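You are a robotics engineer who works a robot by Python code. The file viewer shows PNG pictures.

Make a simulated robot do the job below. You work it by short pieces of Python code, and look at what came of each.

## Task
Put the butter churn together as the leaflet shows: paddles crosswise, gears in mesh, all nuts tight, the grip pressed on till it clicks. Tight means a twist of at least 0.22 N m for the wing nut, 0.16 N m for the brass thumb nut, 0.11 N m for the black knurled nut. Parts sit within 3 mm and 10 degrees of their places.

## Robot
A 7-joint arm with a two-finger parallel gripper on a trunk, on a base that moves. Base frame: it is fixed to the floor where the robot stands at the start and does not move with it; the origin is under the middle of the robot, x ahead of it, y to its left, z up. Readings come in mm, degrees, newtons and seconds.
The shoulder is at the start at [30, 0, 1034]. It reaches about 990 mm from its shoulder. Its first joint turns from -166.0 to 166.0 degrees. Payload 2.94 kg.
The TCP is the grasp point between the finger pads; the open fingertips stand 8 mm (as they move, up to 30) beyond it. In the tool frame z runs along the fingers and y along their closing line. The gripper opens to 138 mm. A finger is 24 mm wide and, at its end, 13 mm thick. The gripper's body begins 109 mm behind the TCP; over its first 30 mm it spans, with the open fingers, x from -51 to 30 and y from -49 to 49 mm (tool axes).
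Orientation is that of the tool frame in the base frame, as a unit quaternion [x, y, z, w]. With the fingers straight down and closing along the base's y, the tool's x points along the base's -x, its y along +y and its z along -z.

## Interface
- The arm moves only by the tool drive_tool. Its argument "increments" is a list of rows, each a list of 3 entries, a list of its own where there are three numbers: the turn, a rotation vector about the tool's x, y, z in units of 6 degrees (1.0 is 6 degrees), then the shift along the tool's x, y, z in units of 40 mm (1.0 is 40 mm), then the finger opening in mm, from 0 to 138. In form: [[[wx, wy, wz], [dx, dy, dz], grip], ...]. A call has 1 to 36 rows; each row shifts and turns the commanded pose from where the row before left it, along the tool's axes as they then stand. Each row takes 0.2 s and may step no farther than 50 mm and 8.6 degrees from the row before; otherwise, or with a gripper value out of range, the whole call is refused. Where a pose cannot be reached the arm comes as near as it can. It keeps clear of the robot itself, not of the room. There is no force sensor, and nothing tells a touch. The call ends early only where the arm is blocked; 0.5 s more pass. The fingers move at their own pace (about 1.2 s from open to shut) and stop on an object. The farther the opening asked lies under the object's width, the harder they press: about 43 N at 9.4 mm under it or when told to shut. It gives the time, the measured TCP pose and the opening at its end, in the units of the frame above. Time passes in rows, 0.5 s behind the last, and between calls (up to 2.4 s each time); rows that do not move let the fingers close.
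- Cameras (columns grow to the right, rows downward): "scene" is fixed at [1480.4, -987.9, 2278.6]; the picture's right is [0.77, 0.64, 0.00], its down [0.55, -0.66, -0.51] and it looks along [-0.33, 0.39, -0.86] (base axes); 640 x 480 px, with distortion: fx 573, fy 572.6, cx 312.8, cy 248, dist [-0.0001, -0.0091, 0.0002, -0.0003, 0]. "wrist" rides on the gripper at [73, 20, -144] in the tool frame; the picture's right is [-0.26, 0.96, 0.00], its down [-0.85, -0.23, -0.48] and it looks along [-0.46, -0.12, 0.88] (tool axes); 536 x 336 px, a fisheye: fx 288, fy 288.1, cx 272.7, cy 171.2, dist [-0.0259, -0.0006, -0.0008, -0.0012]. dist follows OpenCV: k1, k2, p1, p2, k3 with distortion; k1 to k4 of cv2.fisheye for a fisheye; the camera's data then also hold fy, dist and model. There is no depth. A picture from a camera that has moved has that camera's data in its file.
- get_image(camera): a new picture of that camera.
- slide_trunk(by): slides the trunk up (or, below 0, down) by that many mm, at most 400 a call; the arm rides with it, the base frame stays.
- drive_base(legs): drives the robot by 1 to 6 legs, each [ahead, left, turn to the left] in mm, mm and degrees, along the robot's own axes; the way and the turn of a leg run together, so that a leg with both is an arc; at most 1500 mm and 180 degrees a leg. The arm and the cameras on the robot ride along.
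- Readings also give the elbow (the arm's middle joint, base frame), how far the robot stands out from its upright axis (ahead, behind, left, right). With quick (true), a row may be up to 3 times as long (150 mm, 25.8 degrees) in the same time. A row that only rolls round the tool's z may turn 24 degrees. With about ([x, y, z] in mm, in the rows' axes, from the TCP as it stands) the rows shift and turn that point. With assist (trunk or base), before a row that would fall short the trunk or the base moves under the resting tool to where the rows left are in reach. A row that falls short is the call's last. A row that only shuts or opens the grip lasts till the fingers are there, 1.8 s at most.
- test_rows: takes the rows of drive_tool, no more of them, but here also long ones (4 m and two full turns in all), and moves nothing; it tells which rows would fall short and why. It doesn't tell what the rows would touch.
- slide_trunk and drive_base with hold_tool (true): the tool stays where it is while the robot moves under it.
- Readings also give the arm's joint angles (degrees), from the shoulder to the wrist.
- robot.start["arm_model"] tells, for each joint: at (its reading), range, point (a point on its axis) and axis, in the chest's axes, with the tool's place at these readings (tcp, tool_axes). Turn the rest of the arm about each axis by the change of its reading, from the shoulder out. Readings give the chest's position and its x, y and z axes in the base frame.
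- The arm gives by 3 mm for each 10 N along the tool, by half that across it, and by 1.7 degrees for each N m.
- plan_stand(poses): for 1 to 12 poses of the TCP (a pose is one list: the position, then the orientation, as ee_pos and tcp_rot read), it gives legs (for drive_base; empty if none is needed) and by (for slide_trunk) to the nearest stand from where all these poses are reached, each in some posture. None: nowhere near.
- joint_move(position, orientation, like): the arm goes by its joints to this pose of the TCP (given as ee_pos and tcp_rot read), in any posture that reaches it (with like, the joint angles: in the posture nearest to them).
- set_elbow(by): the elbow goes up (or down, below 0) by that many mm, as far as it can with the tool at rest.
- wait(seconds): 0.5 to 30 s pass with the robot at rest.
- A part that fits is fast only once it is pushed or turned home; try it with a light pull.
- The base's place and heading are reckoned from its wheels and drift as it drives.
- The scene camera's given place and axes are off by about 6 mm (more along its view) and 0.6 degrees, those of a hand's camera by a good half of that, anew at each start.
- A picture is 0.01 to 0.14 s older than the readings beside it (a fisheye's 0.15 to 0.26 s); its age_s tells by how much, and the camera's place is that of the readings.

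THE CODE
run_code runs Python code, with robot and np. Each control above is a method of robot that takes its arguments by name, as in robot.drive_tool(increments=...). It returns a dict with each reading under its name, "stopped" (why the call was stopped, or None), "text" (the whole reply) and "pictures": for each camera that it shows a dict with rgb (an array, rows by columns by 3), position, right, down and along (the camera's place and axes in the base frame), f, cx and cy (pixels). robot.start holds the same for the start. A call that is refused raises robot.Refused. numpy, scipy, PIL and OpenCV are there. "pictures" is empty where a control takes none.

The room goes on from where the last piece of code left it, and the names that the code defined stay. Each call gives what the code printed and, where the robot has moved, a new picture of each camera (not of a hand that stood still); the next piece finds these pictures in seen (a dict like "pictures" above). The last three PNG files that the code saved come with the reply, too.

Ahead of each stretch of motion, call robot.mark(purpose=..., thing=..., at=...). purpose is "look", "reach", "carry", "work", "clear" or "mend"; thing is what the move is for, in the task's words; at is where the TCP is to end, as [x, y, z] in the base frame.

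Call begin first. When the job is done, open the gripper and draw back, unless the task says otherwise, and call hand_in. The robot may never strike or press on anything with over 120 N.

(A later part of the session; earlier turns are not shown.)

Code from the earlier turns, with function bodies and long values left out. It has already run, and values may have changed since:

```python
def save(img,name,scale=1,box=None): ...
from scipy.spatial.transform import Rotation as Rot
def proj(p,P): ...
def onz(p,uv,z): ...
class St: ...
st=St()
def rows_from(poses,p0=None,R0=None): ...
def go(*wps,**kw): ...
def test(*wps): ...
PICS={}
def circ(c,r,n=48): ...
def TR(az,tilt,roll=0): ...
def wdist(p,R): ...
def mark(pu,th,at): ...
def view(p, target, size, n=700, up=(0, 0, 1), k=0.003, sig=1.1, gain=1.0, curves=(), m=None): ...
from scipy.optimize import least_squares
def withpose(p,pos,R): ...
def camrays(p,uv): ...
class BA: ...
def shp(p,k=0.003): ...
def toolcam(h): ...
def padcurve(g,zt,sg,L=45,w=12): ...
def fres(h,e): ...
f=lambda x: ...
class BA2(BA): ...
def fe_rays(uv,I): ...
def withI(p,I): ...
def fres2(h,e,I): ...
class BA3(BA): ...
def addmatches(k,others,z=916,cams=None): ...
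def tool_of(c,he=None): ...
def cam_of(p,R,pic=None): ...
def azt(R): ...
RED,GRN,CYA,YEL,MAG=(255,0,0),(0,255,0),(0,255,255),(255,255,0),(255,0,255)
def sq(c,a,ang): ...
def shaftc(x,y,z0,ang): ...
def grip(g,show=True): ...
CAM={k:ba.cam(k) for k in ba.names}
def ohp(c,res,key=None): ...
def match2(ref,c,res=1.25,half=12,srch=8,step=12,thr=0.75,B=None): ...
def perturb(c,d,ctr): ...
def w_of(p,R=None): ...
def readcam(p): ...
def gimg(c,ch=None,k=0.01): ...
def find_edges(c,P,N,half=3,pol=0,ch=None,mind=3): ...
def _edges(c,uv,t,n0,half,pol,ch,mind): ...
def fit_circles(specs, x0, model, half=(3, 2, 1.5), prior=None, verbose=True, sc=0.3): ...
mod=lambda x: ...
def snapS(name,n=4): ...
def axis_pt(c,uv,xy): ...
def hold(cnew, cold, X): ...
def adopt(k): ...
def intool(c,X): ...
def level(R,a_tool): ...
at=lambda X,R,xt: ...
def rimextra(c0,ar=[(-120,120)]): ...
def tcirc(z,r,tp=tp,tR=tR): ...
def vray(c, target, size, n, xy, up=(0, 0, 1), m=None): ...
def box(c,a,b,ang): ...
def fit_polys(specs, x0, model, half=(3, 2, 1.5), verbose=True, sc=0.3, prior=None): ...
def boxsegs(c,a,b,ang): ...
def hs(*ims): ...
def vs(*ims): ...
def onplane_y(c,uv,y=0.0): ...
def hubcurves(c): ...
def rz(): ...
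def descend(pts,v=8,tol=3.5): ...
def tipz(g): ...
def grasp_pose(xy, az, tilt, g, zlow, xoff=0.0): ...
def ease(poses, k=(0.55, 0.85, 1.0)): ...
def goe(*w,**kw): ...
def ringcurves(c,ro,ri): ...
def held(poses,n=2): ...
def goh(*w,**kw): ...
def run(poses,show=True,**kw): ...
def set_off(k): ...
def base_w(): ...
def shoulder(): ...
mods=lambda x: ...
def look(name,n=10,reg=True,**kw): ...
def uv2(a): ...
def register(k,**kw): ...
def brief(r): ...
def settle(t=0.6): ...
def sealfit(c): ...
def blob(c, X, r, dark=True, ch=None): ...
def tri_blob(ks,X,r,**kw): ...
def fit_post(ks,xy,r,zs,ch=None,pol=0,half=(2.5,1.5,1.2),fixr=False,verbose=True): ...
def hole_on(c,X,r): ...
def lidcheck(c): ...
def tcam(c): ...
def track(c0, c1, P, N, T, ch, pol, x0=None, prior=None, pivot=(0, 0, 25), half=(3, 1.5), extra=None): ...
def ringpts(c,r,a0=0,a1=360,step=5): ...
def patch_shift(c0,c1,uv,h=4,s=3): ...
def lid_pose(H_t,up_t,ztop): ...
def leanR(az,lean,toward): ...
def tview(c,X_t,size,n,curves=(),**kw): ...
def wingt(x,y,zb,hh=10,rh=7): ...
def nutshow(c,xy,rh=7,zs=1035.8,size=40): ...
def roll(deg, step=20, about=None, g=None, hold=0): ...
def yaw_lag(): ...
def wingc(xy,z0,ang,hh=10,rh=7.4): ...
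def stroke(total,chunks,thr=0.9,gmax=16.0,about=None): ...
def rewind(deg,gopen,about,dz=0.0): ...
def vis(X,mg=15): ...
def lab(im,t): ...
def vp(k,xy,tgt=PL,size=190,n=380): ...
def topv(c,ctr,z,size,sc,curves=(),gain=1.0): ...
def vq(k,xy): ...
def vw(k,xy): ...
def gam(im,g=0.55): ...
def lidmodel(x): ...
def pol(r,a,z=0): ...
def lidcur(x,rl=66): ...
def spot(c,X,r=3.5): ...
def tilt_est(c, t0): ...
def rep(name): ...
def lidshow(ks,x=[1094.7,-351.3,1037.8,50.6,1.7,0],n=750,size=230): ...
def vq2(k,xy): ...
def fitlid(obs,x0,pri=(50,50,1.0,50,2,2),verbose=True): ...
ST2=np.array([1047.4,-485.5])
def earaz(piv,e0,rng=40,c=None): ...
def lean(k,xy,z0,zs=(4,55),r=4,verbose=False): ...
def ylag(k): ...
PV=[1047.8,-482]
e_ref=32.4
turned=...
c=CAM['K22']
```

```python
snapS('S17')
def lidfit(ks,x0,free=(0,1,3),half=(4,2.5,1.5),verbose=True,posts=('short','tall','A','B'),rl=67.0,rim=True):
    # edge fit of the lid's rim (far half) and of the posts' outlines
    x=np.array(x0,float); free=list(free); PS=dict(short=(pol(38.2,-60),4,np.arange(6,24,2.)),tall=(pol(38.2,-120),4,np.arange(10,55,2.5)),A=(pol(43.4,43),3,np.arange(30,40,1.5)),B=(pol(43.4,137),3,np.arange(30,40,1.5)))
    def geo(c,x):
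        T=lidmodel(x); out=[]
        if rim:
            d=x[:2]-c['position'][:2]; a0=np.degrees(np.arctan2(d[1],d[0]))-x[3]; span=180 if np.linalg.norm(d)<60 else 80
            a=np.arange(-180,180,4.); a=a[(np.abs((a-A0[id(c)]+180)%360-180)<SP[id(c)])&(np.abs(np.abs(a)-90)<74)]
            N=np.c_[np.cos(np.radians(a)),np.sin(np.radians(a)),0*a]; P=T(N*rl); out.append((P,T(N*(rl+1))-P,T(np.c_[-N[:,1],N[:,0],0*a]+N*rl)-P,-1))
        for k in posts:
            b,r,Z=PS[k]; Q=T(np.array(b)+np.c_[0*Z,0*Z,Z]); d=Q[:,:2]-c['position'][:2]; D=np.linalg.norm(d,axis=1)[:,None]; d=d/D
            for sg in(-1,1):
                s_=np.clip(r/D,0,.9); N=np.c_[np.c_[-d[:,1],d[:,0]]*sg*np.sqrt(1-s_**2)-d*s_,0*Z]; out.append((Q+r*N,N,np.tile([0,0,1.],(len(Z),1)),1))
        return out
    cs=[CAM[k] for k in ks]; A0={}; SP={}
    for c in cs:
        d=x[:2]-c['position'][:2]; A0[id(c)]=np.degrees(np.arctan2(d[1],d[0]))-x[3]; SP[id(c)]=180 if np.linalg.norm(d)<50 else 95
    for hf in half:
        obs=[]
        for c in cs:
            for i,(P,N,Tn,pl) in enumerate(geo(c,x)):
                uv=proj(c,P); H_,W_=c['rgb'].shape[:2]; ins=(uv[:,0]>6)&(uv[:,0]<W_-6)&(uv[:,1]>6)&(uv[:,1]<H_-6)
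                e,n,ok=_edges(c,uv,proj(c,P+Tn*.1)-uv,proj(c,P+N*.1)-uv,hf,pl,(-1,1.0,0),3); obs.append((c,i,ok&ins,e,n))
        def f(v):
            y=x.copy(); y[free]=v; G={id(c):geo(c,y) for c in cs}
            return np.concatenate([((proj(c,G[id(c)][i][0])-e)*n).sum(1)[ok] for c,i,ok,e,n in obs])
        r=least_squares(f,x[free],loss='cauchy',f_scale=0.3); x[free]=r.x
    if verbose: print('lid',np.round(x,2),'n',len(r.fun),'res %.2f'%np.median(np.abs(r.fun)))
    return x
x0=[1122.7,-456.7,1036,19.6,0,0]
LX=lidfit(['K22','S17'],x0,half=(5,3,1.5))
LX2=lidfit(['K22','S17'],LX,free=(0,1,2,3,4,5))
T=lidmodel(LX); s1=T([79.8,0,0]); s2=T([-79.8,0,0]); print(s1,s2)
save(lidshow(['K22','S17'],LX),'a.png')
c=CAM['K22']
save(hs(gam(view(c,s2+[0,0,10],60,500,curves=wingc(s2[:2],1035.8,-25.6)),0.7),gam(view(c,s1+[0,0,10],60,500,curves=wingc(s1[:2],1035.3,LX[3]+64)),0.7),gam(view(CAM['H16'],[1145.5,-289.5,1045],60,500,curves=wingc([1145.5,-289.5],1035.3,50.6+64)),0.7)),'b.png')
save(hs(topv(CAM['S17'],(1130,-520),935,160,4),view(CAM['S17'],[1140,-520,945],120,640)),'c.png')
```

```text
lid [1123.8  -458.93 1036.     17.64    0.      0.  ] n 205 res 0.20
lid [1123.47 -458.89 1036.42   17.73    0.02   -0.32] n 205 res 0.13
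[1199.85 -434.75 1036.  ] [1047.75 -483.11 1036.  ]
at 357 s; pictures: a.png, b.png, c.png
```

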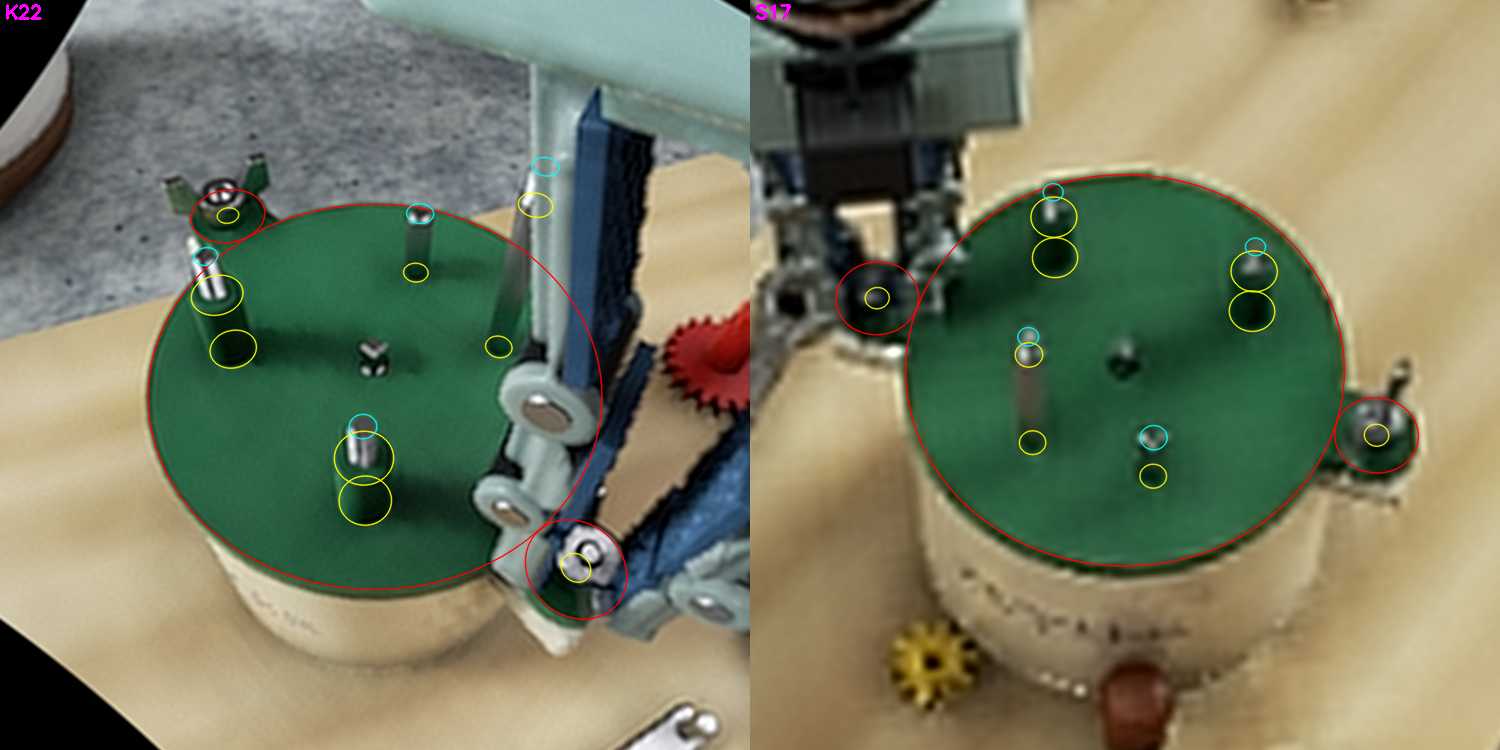

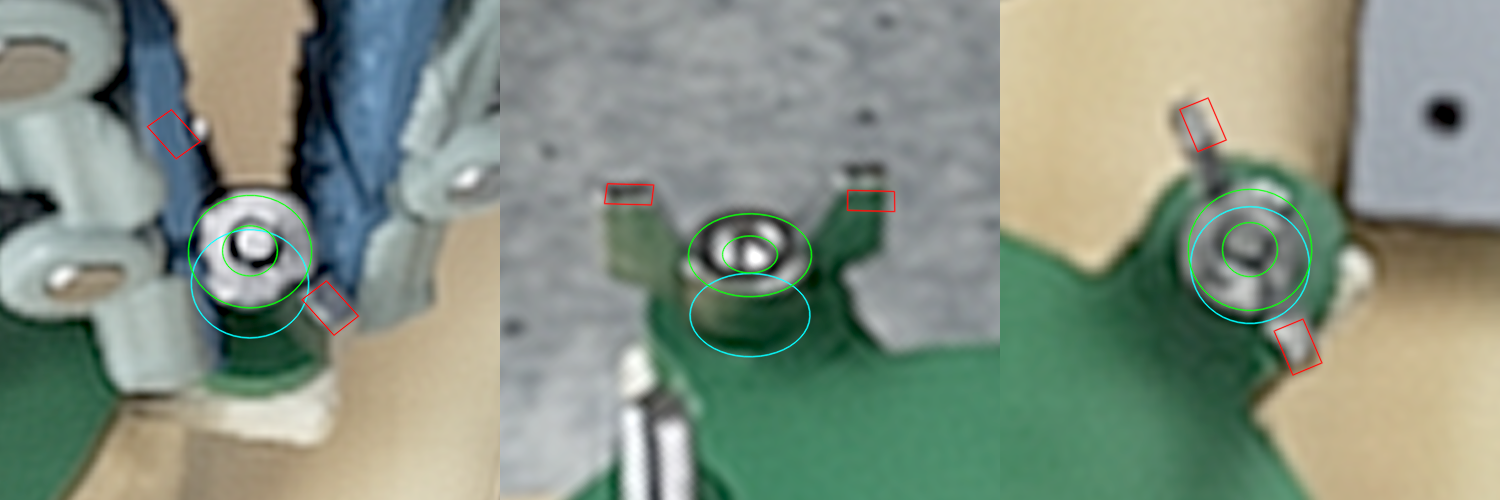

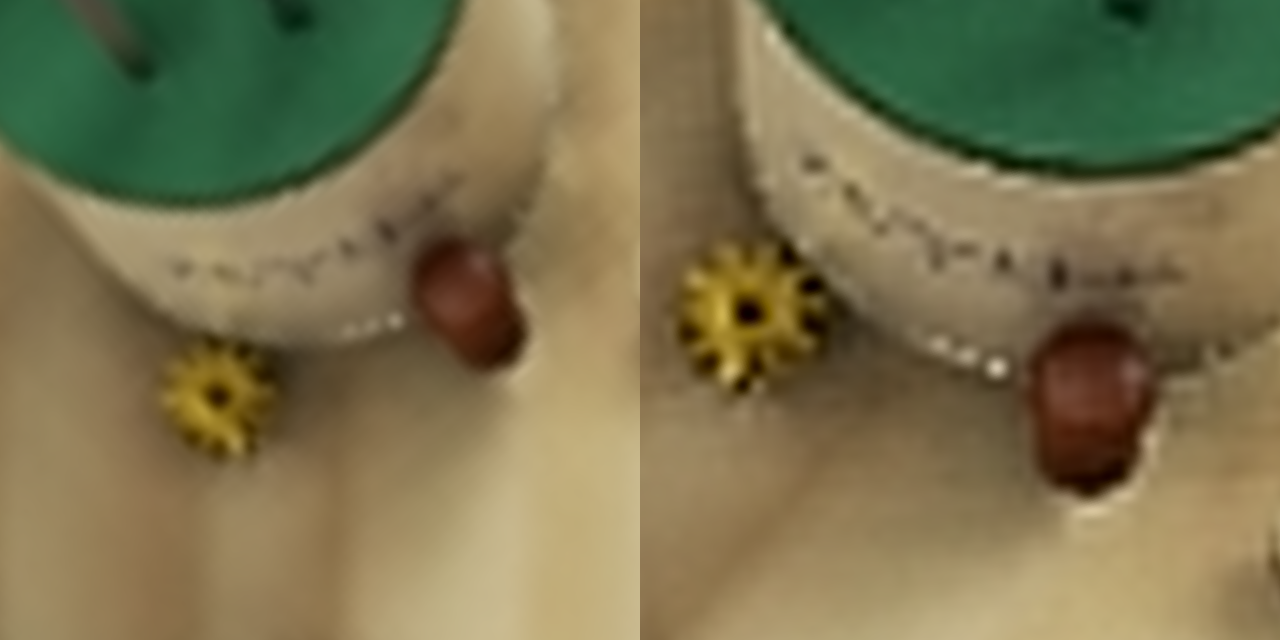

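```python
def pinch_geo(S,P,wing,lat_p=17,inner=9.8):
    d=np.array(P[:2])-S[:2]; D=np.linalg.norm(d); u=np.degrees(np.arctan2(d[1],d[0])-np.arcsin(lat_p/D))
    a=np.array(pol(1,u)[:2]); l=np.array(pol(1,u+90)[:2]); rel=(wing-u)%180; t=np.radians(rel)
    back=min(17*np.cos(t)-1.9*np.sin(t), (inner/np.tan(t))-1.9/np.sin(t)) if rel<90 else 17*np.cos(t)-1.9*np.sin(t)
    far=d@a+7
    return np.array(S[:2])+a*(far+back)/2+l*(inner+12), u, far-back, rel
T=lidmodel(LX); S2=T([-79.8,0,0]); PB=T(pol(43.4,137))
xy,u,wd,rel=pinch_geo(S2,PB,154.4); print(xy,u,wd,rel)
adopt('K22'); Rp=TR(u-90,0); Rn=TR(azt(st.R)[0],0)
w=[dict(p=st.p+[0,0,3],R=Rn,g=30,n=2),dict(p=st.p+[0,0,43],v=40),dict(p=[*xy,1112],R=Rp,g=wd+17,n=3),dict(p=[*xy,1112],n=1),dict(p=[*xy,1092],v=20)]
if test(*w):
    mark('reach','wing nut',[*xy,1068.6]); go(*w); settle(0.5); look('L1'); c=CAM['L1']; print(tool_of(c)[0],azt(tool_of(c)[1]),st.gap)
    LX=lidfit(['L1'],LX); T=lidmodel(LX); S2=T([-79.8,0,0]); PB=T(pol(43.4,137))
    save(hs(gam(view(c,S2+[0,0,10],60,600,curves=wingc(S2[:2],1035.8,-25.6)),0.7),lidshow(['L1'],LX,n=600)),'a.png')
```

```text
[1057.56 -451.4 ] 31.736948710471776 71.59609771046131 122.66305128952823
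every row is in reach
t 362.6 pos [1058.5 -455.  1090.7] err [ 0.9 -3.6 -1.3] rot err [-0.3   0.17 -0.03] gap 87.8 J [28.1, 51.5, -38.0, 64.4, 29.9, 73.5, 80.7] stop None
L1 n 981 med px 0.15 tool [1056.66 -453.33 1091.81] [-58.43   0.33  -0.01] d [-0.05 -0.14 -0.21 -1.52  1.73  1.31] sd [0.03 0.02 0.02 0.15 0.17 0.12] vs cmd 
   true - cmd [-0.91 -1.92 -0.19] [-0.28 -0.17 -0.17]
[1056.66 -453.33 1091.81] [-58.43   0.33  -0.01] 87.8
lid [1121.79 -461.17 1036.     17.4     0.      0.  ] n 81 res 0.20
at 363 s; pictures: scene, wrist, a.png
```

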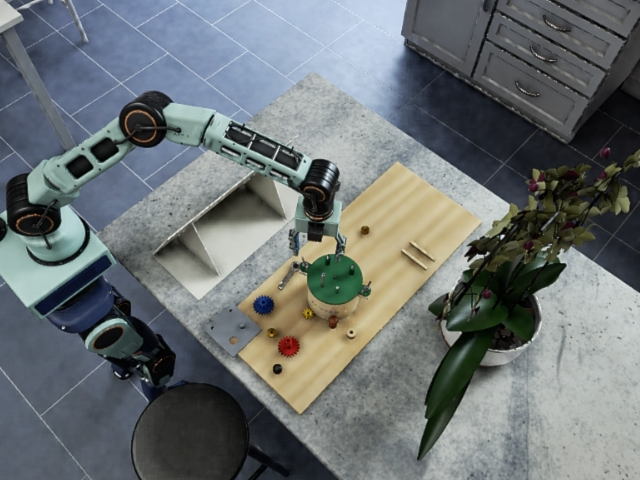

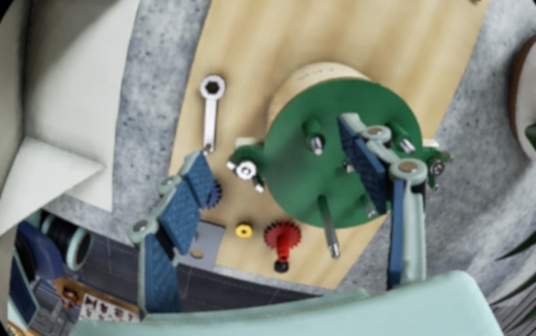

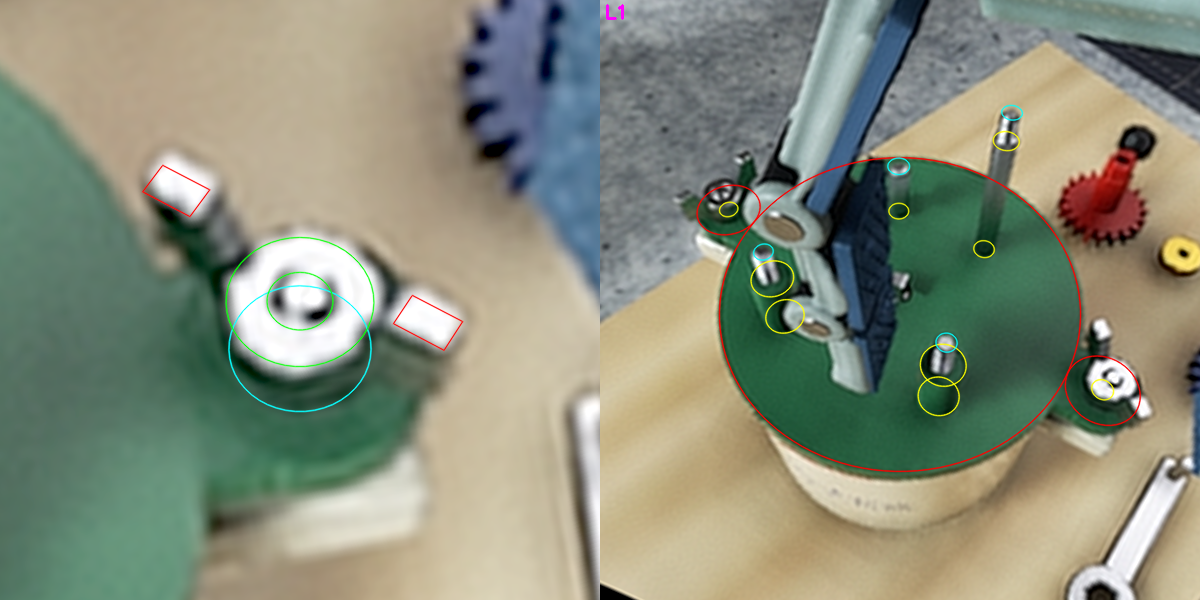

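```python
xy,u,wd,rel=pinch_geo(S2,PB,153.5); print(xy,u,wd,rel)
adopt('L1'); Rp=TR(u-90,0)
ok=descend([[*xy,1076]],v=16,tol=2.5); 
go(dict(p=[*xy,1068.8],R=Rp,v=8,g=wd+7),show=False); print(w_of(st.mp)-st.p)
mark('work','wing nut',[*xy,1068.8])
grip(wd-7.2); settle(0.5); look('L2'); c=CAM['L2']; print(st.gap)
LX=lidfit(['L2'],LX); T=lidmodel(LX); S2=T([-79.8,0,0])
save(hs(gam(view(c,S2+[0,0,10],60,600,curves=wingc(S2[:2],1035.8,-26.5+LX[3]-17.4)),0.7),lidshow(['L2'],LX,n=600)),'a.png')
```

```text
[1055.66 -453.33] 31.502254202405272 71.44109875597599 121.99774579759473
at [1055.7 -453.3 1076. ] lag [ 1.93 -0.55 -0.4 ] gap 87.8
[ 3.62 -1.15 -1.3 ]
t 370.2 pos [1057.6 -454.7 1067.8] err [ 1.9 -1.3 -1. ] rot err [0.07 0.36 0.11] gap 70.6 J [28.5, 52.8, -37.1, 65.8, 30.8, 70.9, 80.0] stop None
L2 n 898 med px 0.14 tool [1056.38 -453.53 1067.99] [-58.56  -0.16  -0.13] d [-0.11 -0.1  -0.12 -1.18  1.27 -0.27] sd [0.03 0.02 0.02 0.15 0.16 0.11] vs cmd 
   true - cmd [ 0.72 -0.2  -0.81] [ 0.07  0.2  -0.06]
70.6
lid [1121.72 -461.   1036.     17.39    0.      0.  ] n 69 res 0.28
at 371 s; pictures: scene, wrist, a.png
```

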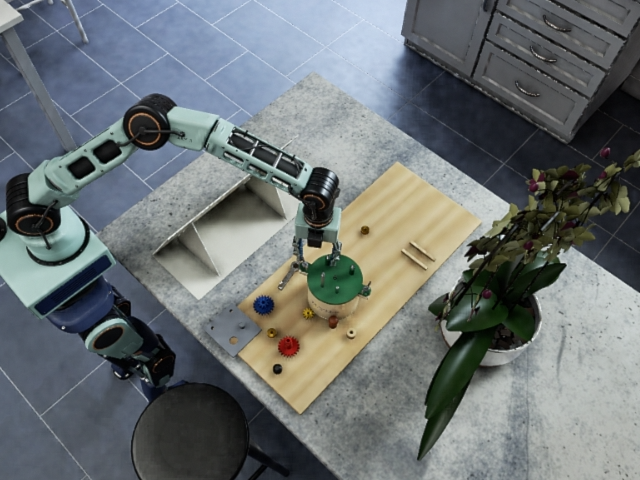

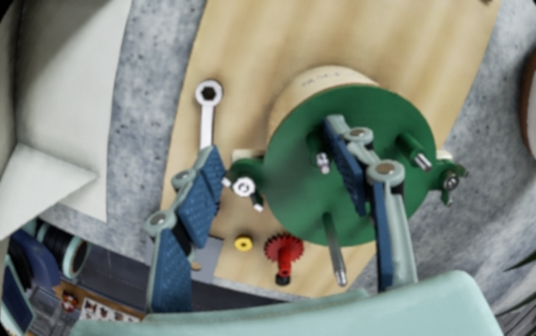

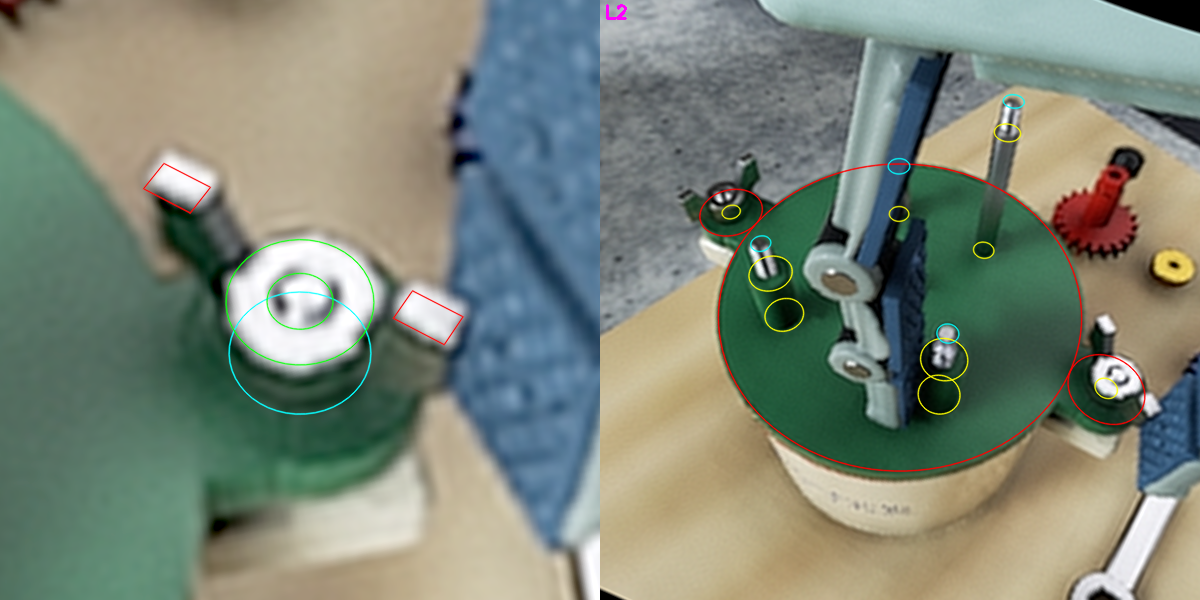

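```python
grip(54); settle(0.6); look('L3'); c=CAM['L3']; print(st.gap)
LX=lidfit(['L3'],LX); T=lidmodel(LX); S2=T([-79.8,0,0])
save(hs(*[gam(view(CAM[k],S2+[0,0,10],60,600,curves=wingc(S2[:2],1035.8,-26.5+LX[3]-17.4)),0.7) for k in ['L2','L3']]),'a.png')
```

```text
t 375.9 pos [1057.7 -454.4 1067.9] err [ 2.  -1.  -0.9] rot err [0.11 0.2  0.05] gap 70.9 J [28.5, 52.8, -37.1, 65.7, 30.8, 71.0, 80.2] stop None
L3 n 901 med px 0.15 tool [1056.52 -453.21 1068.04] [-58.7   -0.16  -0.09] d [-0.12 -0.09 -0.1  -1.26  1.19 -0.2 ] sd [0.03 0.02 0.02 0.15 0.16 0.11] vs cmd 
   true - cmd [ 0.87  0.13 -0.76] [ 0.08  0.16 -0.2 ]
70.9
lid [1121.85 -460.9  1036.     17.33    0.      0.  ] n 69 res 0.29
at 382 s; pictures: scene, wrist, a.png
```

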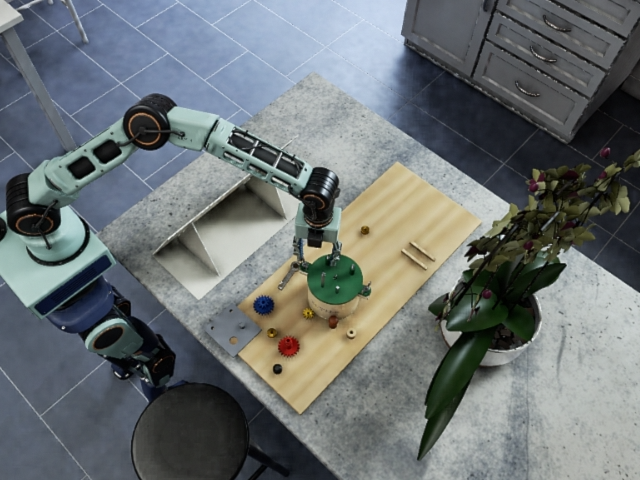

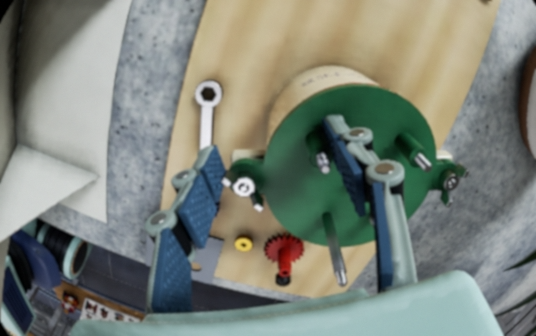

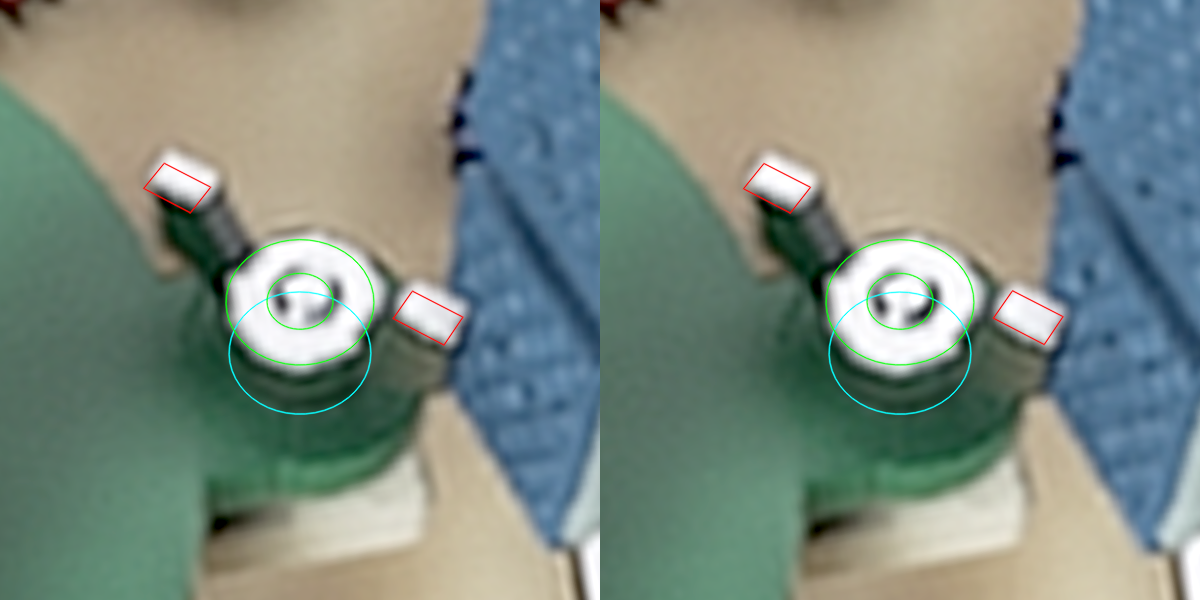

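```python
look('L4'); c=CAM['L4']; print(tool_of(c)[0],azt(tool_of(c)[1]),st.g,st.gap,st.last['clock'])
LX=lidfit(['L4'],LX)
def carry_pot(LX,C1,e1,p0,R0,n):
    out=[]
    for s in np.linspace(0,1,n+1)[1:]:
        s=s*s*(3-2*s); Z=Rot.from_euler('z',(e1-LX[3])*s,degrees=True); C=np.array(LX[:2])+(np.array(C1)-LX[:2])*s
        out.append((np.r_[C,0]+Z.apply(p0-np.r_[LX[:2],0]),Z*R0,st.g))
    return out
po=carry_pot(LX,[1072,-405],75,st.p,st.R,12)
print(np.round(po[-1][0],1),azt(po[-1][1])); print(robot.test_rows(increments=rows_from(po))['text'])
snapS('S18')
cur=[(circ([1072,-405,927],66,90),GRN),(circ([1072+79.8*np.cos(np.radians(255)),-405+79.8*np.sin(np.radians(255)),927],17),YEL),(circ([LX[0],LX[1],927],66,90),RED)]
save(topv(CAM['S18'],(1090,-450),930,420,2.2,cur),'a.png')
```

```text
L4 n 914 med px 0.15 tool [1056.67 -453.06 1068.01] [-58.73  -0.17  -0.03] d [-0.14 -0.08 -0.12 -1.25  1.19 -0.28] sd [0.03 0.02 0.02 0.15 0.16 0.11] vs cmd 
   true - cmd [ 1.01  0.27 -0.79] [ 0.13  0.11 -0.23]
[1056.67 -453.06 1068.01] [-58.73  -0.17  -0.03] 54 70.9 376.8
lid [1122.1  -460.77 1036.     17.13    0.      0.  ] n 68 res 0.20
[1030.4 -457.3 1068.8] [-0.63 -0.    0.  ]
every row is in reach
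at 392 s; pictures: scene, wrist, a.png
```

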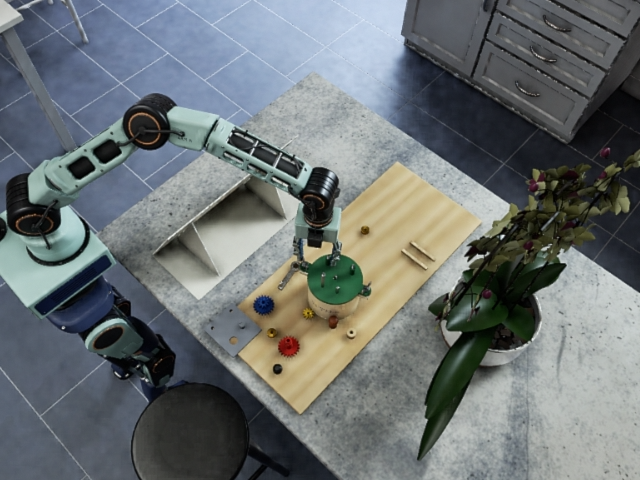

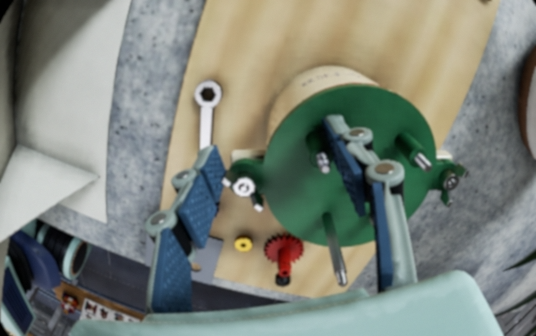

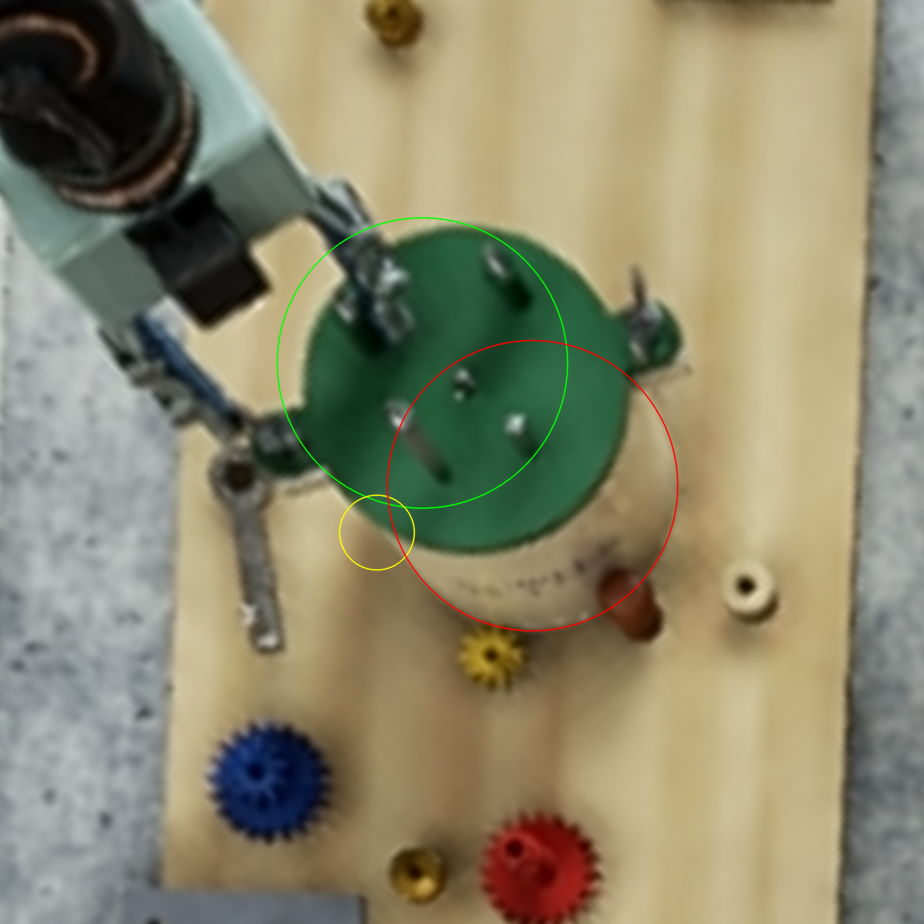

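```python
po=carry_pot(LX,[1072,-405],76,st.p+[0,0,0.3],st.R,14)
mark('mend','butter churn pot',po[-1][0]); run(po); settle(0.6); look('L5'); c=CAM['L5']; print(tool_of(c)[0],azt(tool_of(c)[1]),st.gap)
snapS('S19'); e=earaz([1051,-483],80,c=CAM['S19']); print(e)
LX=lidfit(['L5','S19'],[1072,-405,1036,75,0,0],half=(8,5,3,1.5)); LX2=lidfit(['L5','S19'],LX,free=(0,1,2,3,4,5))
save(lidshow(['L5','S19'],LX),'a.png')
```

```text
t 395.9 pos [1036.3 -458.2 1066.9] err [ 5.  -0.2 -2.2] rot err [ 0.46  0.   -0.85] gap 70.6 J [30.8, 46.4, -27.1, 73.4, 21.8, 64.9, 26.6] stop None
L5 n 693 med px 0.20 tool [1035.13 -457.45 1068.31] [-0.33 -0.18  0.56] d [-0.03  0.01 -0.31 -1.44  1.36  1.53] sd [0.02 0.04 0.02 0.16 0.18 0.21] vs cmd 
   true - cmd [ 3.84  0.58 -0.79] [ 0.56  0.18 -0.7 ]
[1035.13 -457.45 1068.31] [-0.33 -0.18  0.56] 70.6
(71.8, 0.202)
lid [1075.63 -405.97 1036.     74.85    0.      0.  ] n 178 res 0.20
lid [1075.57 -406.19 1037.12   74.92    0.26   -0.24] n 179 res 0.20
at 405 s; pictures: scene, wrist, a.png
```

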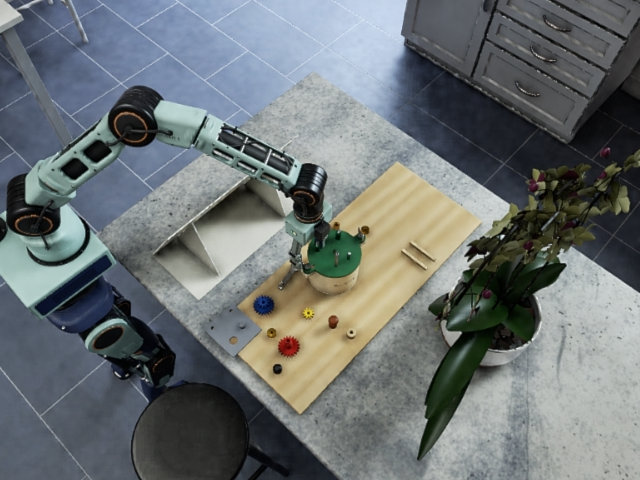

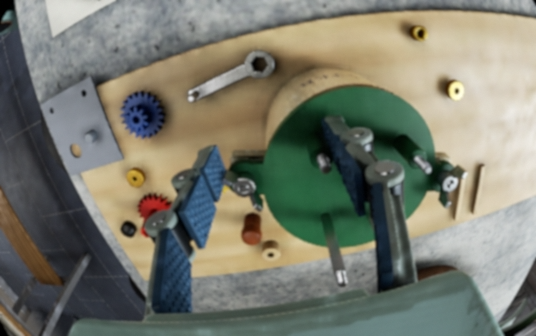

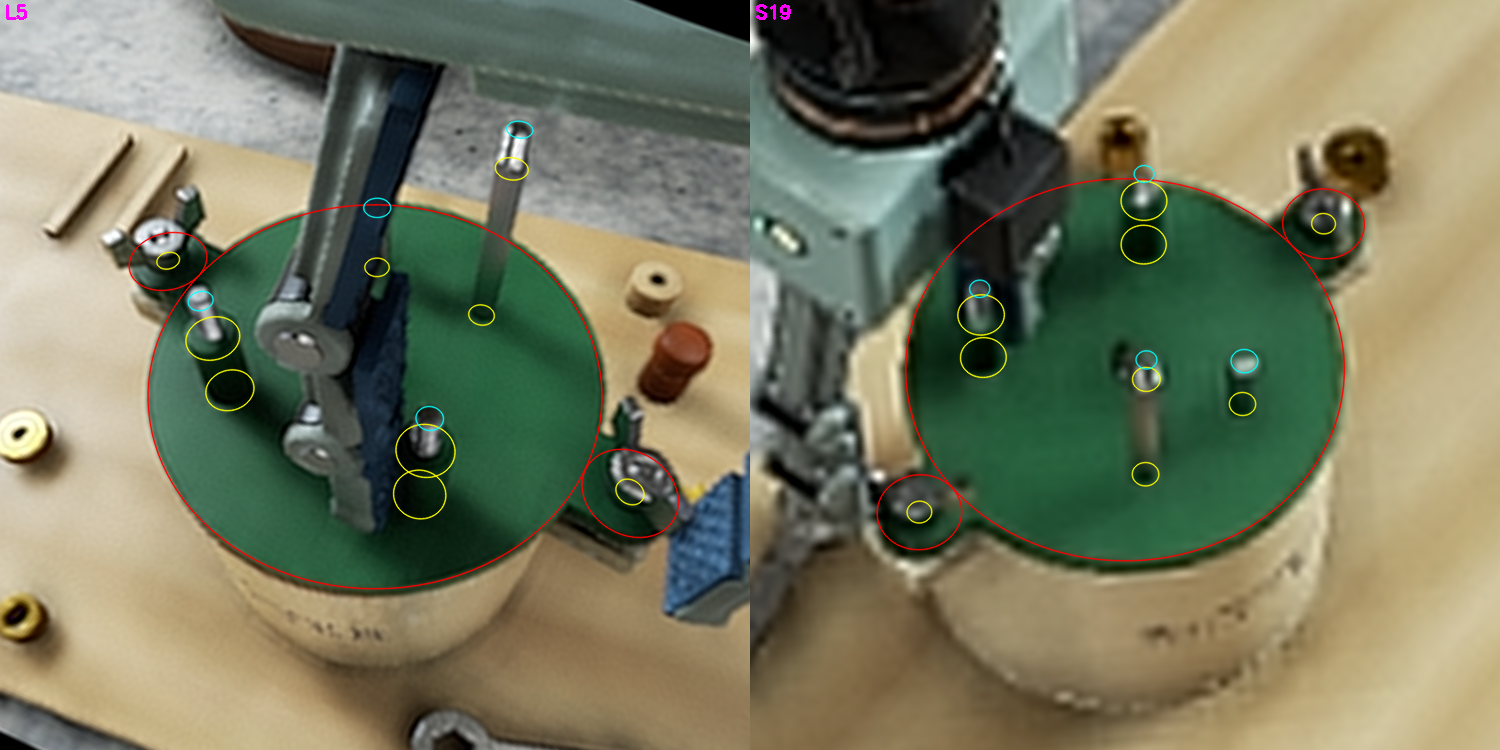

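```python
c=CAM['L5']
def vq3(k,xy): return vp(k,xy,[LX[0],LX[1],1030],230,750)
wa=onz(c,vq3('L5',(188,193))[1],1055.3); wb=onz(c,vq3('L5',(115,235))[1],1055.3); d=wb-wa; w1rel=np.degrees(np.arctan2(d[1],d[0]))-LX[3]; print(wa,wb,np.linalg.norm(d),'wing - ear axis',w1rel)
po=carry_pot(LX,[1066,-409],87.5,st.p,st.R,5)
mark('mend','butter churn pot',po[-1][0]); run(po); settle(0.6); look('L6'); c=CAM['L6']
snapS('S20'); LX=lidfit(['L6','S20'],[1066,-409,1036,87.5,0,0],half=(6,3,1.5))
T=lidmodel(LX); S1=T([79.8,0,0]); PA=T(pol(43.4,43))
xy,u,wd,rel=pinch_geo(S1,PA,LX[3]+w1rel); print(xy,u,wd,rel)
Rp=TR(u-90-180,0); print(azt(Rp),wdist([*xy,1069],Rp),wdist([*xy,1108],Rp))
save(lidshow(['L6','S20'],LX),'a.png')
```

```text
[1109.5  -335.08 1055.3 ] [1086.82 -321.22 1055.3 ] 26.582169890127027 wing - ear axis 73.73288452055714
t 407.3 pos [1038.8 -468.7 1067.6] err [ 4.7  0.8 -1.5] rot err [ 0.52  0.52 -0.3 ] gap 70.6 J [33.3, 45.3, -24.2, 74.4, 19.6, 64.4, 13.5] stop None
L6 n 537 med px 0.18 tool [1036.79 -467.99 1067.54] [12.7  -0.06  0.59] d [ 0.14 -0.12 -0.21 -2.95  1.05  1.07] sd [0.02 0.04 0.02 0.2  0.2  0.18] vs cmd 
   true - cmd [ 2.66  1.51 -1.56] [ 0.56  0.19 -0.32]
lid [1065.72 -408.63 1036.     87.57    0.      0.  ] n 171 res 0.18
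[1063.07 -361.51] -141.5916420678003 71.64866045757267 122.89009011009364
[-51.59   0.     0.  ] 694.0660440085779 701.2719454289594
at 417 s; pictures: scene, wrist, a.png
```

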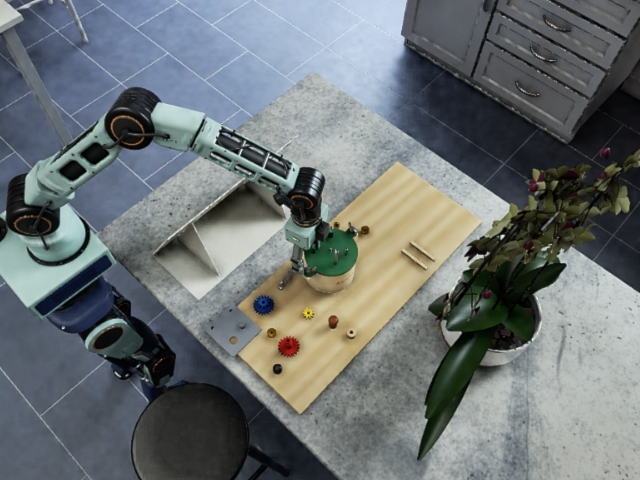

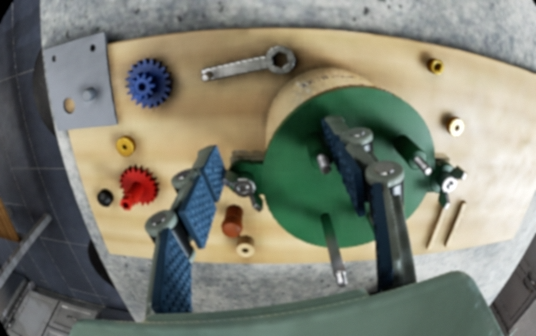

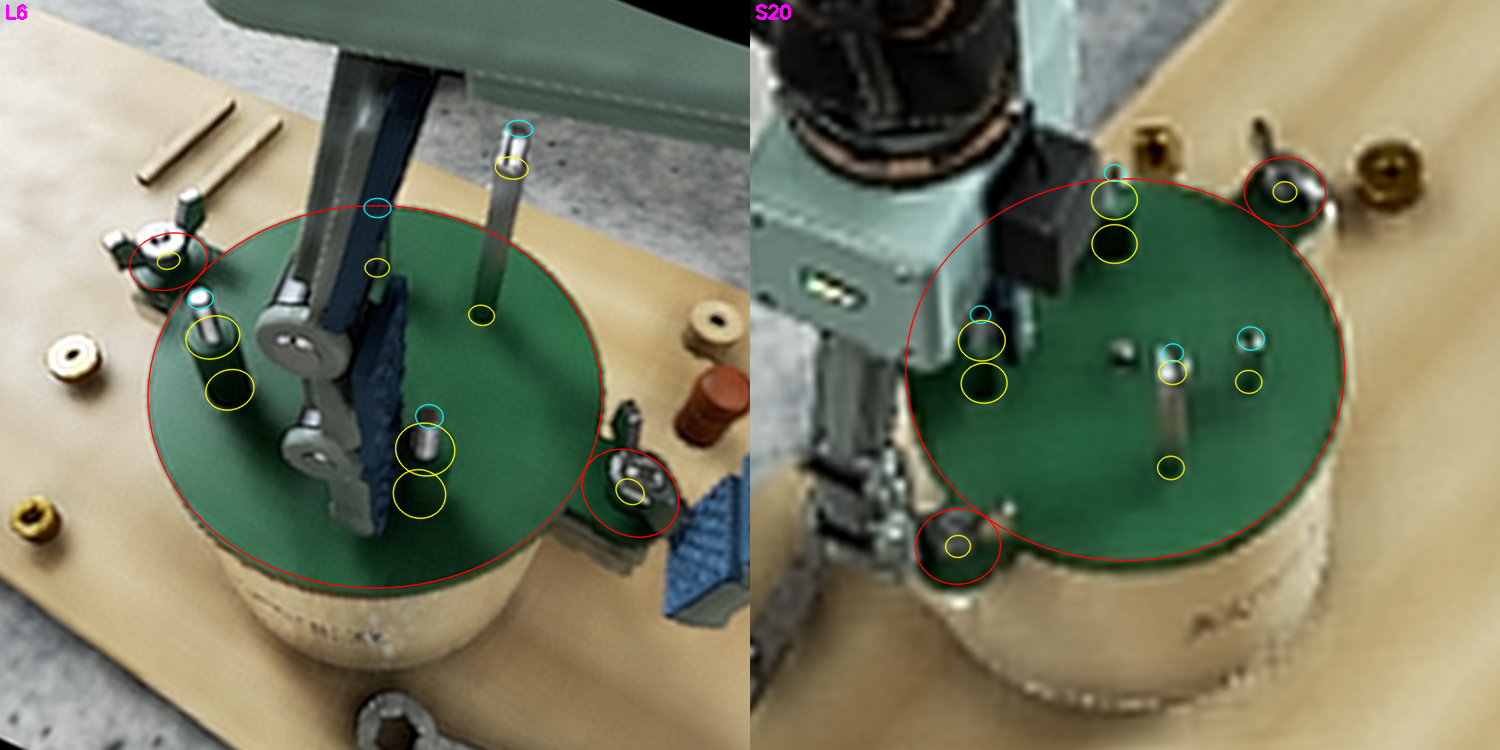

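```python
adopt('L6'); Rn=TR(azt(st.R)[0],0)
w=[dict(p=st.p+[-1,0,1],R=Rn,g=88,n=1),dict(p=st.p+[-1,0,3],n=1),dict(p=st.p+[0,3,42],v=40),dict(p=[*xy,1108],R=Rp),dict(p=[*xy,1092],v=16)]
if test(*w):
    mark('reach','wing nut',[*xy,1068.8]); go(*w); settle(0.5); look('L7'); c=CAM['L7']; print(tool_of(c)[0],azt(tool_of(c)[1]),st.gap)
    LX=lidfit(['L7'],LX); T=lidmodel(LX); S1=T([79.8,0,0]); PA=T(pol(43.4,43))
    save(hs(gam(view(c,S1+[0,0,10],60,600,curves=wingc(S1[:2],1035.5,LX[3]+w1rel)),0.7),lidshow(['L7'],LX,n=600)),'a.png')
```

```text
every row is in reach
t 422.0 pos [1061.3 -364.1 1093.2] err [-1.8 -2.6  1.2] rot err [-0.36  0.05  0.53] gap 88.1 J [32.8, 65.1, -33.1, 33.0, 29.5, 86.7, 86.9] stop None
L7 n 604 med px 0.24 tool [1061.51 -362.91 1093.07] [-51.24   0.24  -0.17] d [-0.1  -0.11 -0.25 -1.11  1.12  0.48] sd [0.03 0.02 0.02 0.15 0.17 0.12] vs cmd 
   true - cmd [-1.56 -1.39  1.07] [-0.29 -0.02  0.35]
[1061.51 -362.91 1093.07] [-51.24   0.24  -0.17] 88.1
lid [1066.12 -410.84 1036.     87.48    0.      0.  ] n 85 res 0.30
at 422 s; pictures: scene, wrist, a.png
```

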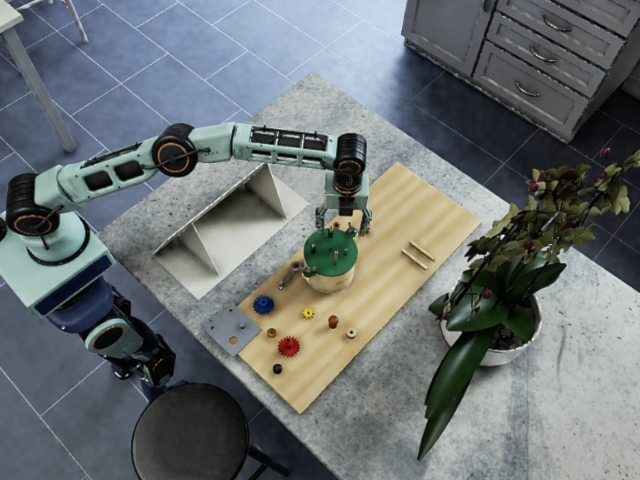

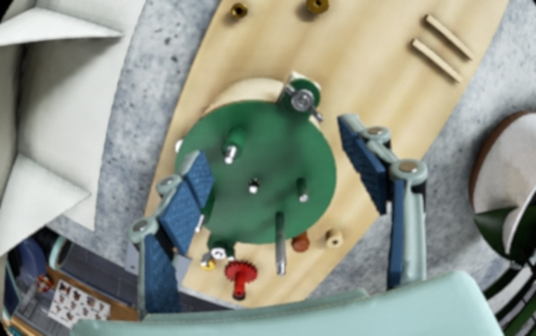

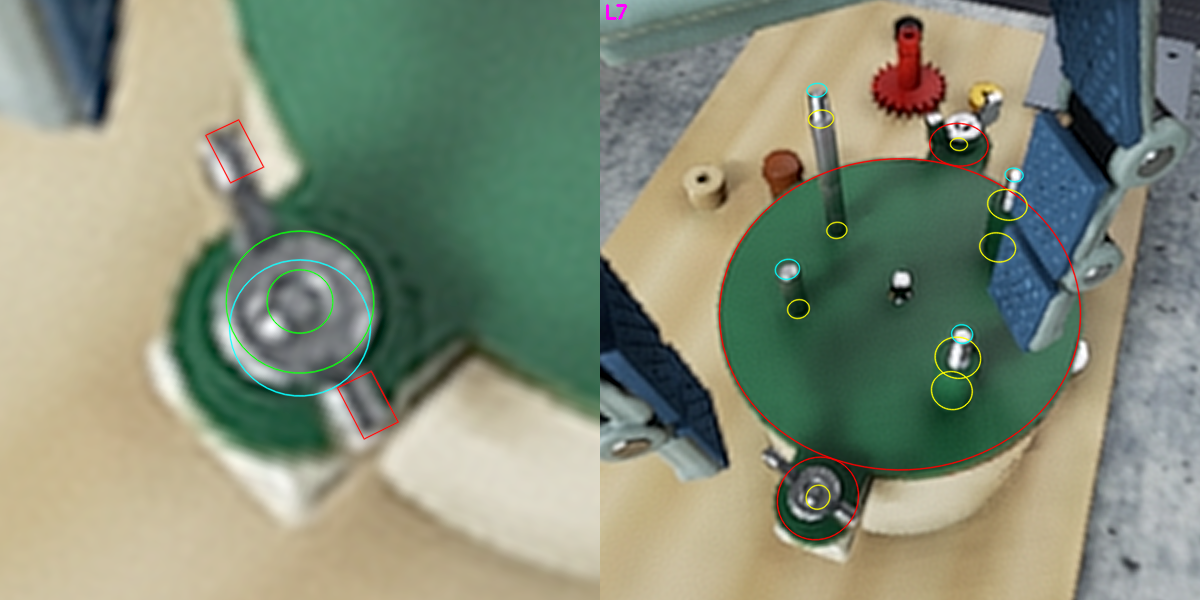

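```python
S1=S1+[0.6,0.5,0]
xy,u,wd,rel=pinch_geo(S1,PA,LX[3]+w1rel); print(xy,u,wd,rel)
adopt('L7'); Rp=TR(u-270,0)
go(dict(p=[*xy,1077],R=Rp,v=16),dict(p=[*xy,1069],v=8,g=wd+8),show=False); print(w_of(st.mp)-st.p)
mark('work','wing nut',[*xy,1069])
grip(54); settle(0.6); look('L8'); c=CAM['L8']; print(st.gap)
LX=lidfit(['L8'],LX); T=lidmodel(LX); S1=T([79.8,0,0])
save(hs(gam(view(c,S1+[0,0,10],60,600,curves=wingc(S1[:2],1035.5,LX[3]+w1rel)),0.7),lidshow(['L8'],LX,n=600)),'a.png')
```

```text
[1063.84 -363.47] -141.65701475744095 72.43081787010769 122.86886957874532
[ 0.46 -0.83 -1.  ]
t 428.6 pos [1064.5 -363.9 1068. ] err [ 0.7 -0.4 -1. ] rot err [-0.31  0.15 -0.33] gap 69.8 J [32.4, 66.0, -32.8, 35.6, 29.7, 83.7, 87.1] stop None
L8 n 633 med px 0.20 tool [1062.53 -363.73 1069.09] [-52.4    0.19  -0.22] d [-0.01 -0.18 -0.24 -0.97  0.22  1.08] sd [0.03 0.02 0.02 0.15 0.15 0.11] vs cmd 
   true - cmd [-1.31 -0.26  0.09] [-0.29  0.06 -0.74]
69.9
lid [1065.9  -411.01 1036.     87.58    0.      0.  ] n 73 res 0.21
at 435 s; pictures: scene, wrist, a.png
```

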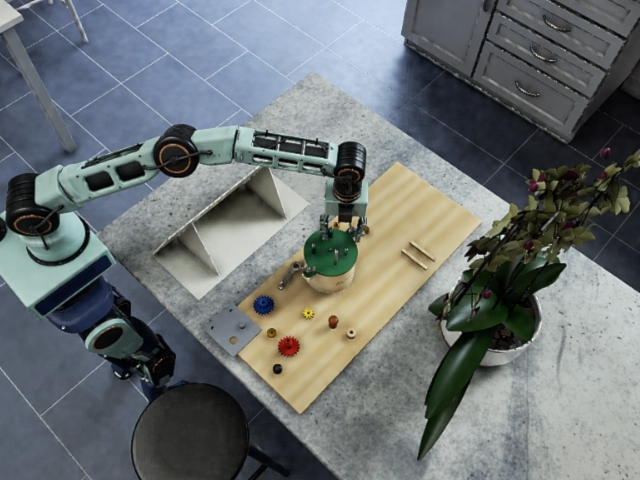

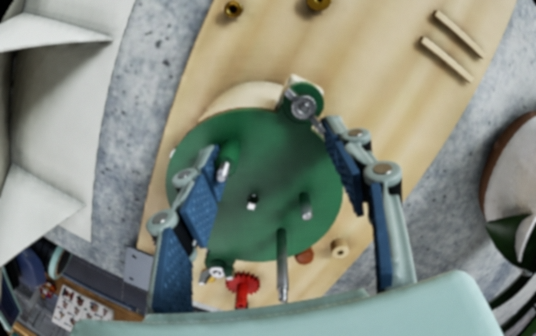

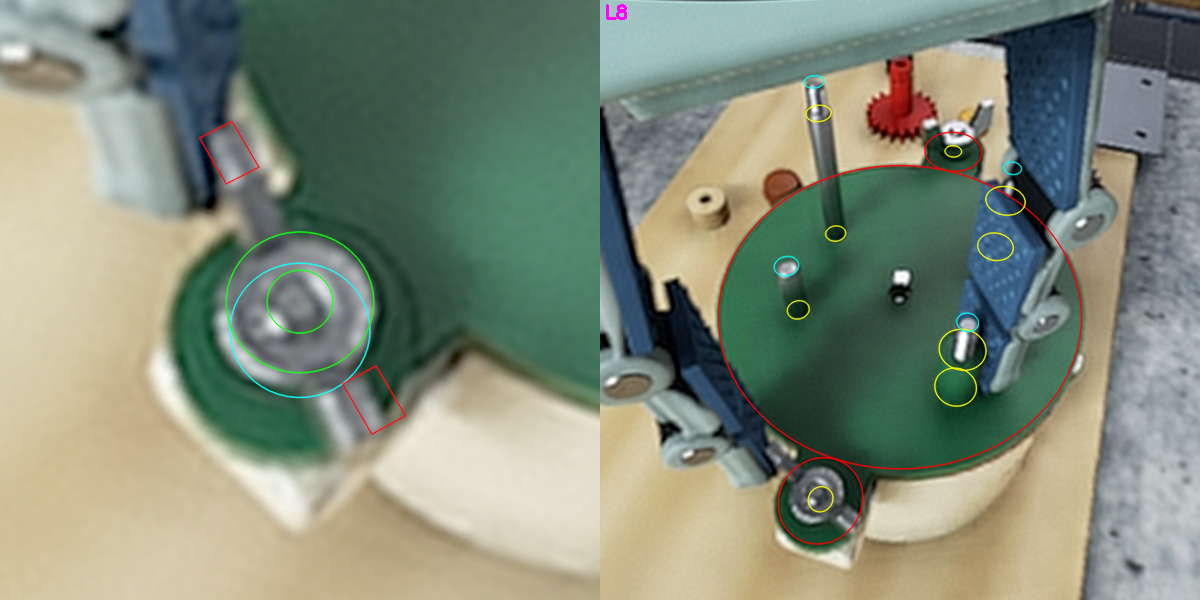

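```python
SP=tri_blob(['L7','L6','K18'],[990,-288,937.5],4.2) 
adopt('L8'); Rn=TR(azt(st.R)[0]+0.6,0); R1=TR(0,0)
if np.linalg.norm(SP[:2]-[990,-288])>3: SP=np.array([990,-288,937.5])
H=np.r_[SP[:2],984.]
w=[dict(p=st.p+[0,0,1],R=Rn,g=86,n=1),dict(p=st.p+[0,0,3],n=1),dict(p=st.p+[0,0,40],v=40),dict(p=[1005,-298,1098],R=TR(-30,0),g=50),dict(p=H+[1,-1,22],R=R1,g=32),dict(p=H,v=22)]
print(wdist(H,R1))
if test(*w):
    mark('reach','brass spacer',[SP[0],SP[1],959.5]); go(*w); settle(0.5); look('M1'); c=CAM['M1']; print(tool_of(c)[0],azt(tool_of(c)[1]),st.gap,st.last['elbow'])
    cur=[(circ([SP[0],SP[1],938],8),GRN),(circ([SP[0],SP[1],927],8),GRN),(circ([SP[0],SP[1],938],4.3),RED)]
    save(view(c,SP,50,600,curves=cur),'a.png')
```

```text
[ 991.13 -289.41  937.37] [0.28 0.1  0.14]
693.8629454115705
every row is in reach
t 439.8 pos [ 990.6 -290.8  984.5] err [-0.6 -1.4  0.5] rot err [-0.11 -0.11  1.01] gap 31.8 J [25.5, 70.7, -24.4, 38.3, 23.8, 74.2, 44.0] stop None
M1 n 202 med px 0.45 tool [ 989.06 -289.71  984.72] [0.72 0.14 0.04] d [ 0.07 -0.25 -0.23 -1.6   1.08  1.55] sd [0.06 0.06 0.02 0.13 0.2  0.15] vs cmd 
   true - cmd [-2.07 -0.31  0.72] [ 0.04 -0.14  0.72]
[ 989.06 -289.71  984.72] [0.72 0.14 0.04] 31.8 [748.1, -547.9, 1324.6]
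at 440 s; pictures: scene, wrist, a.png
```

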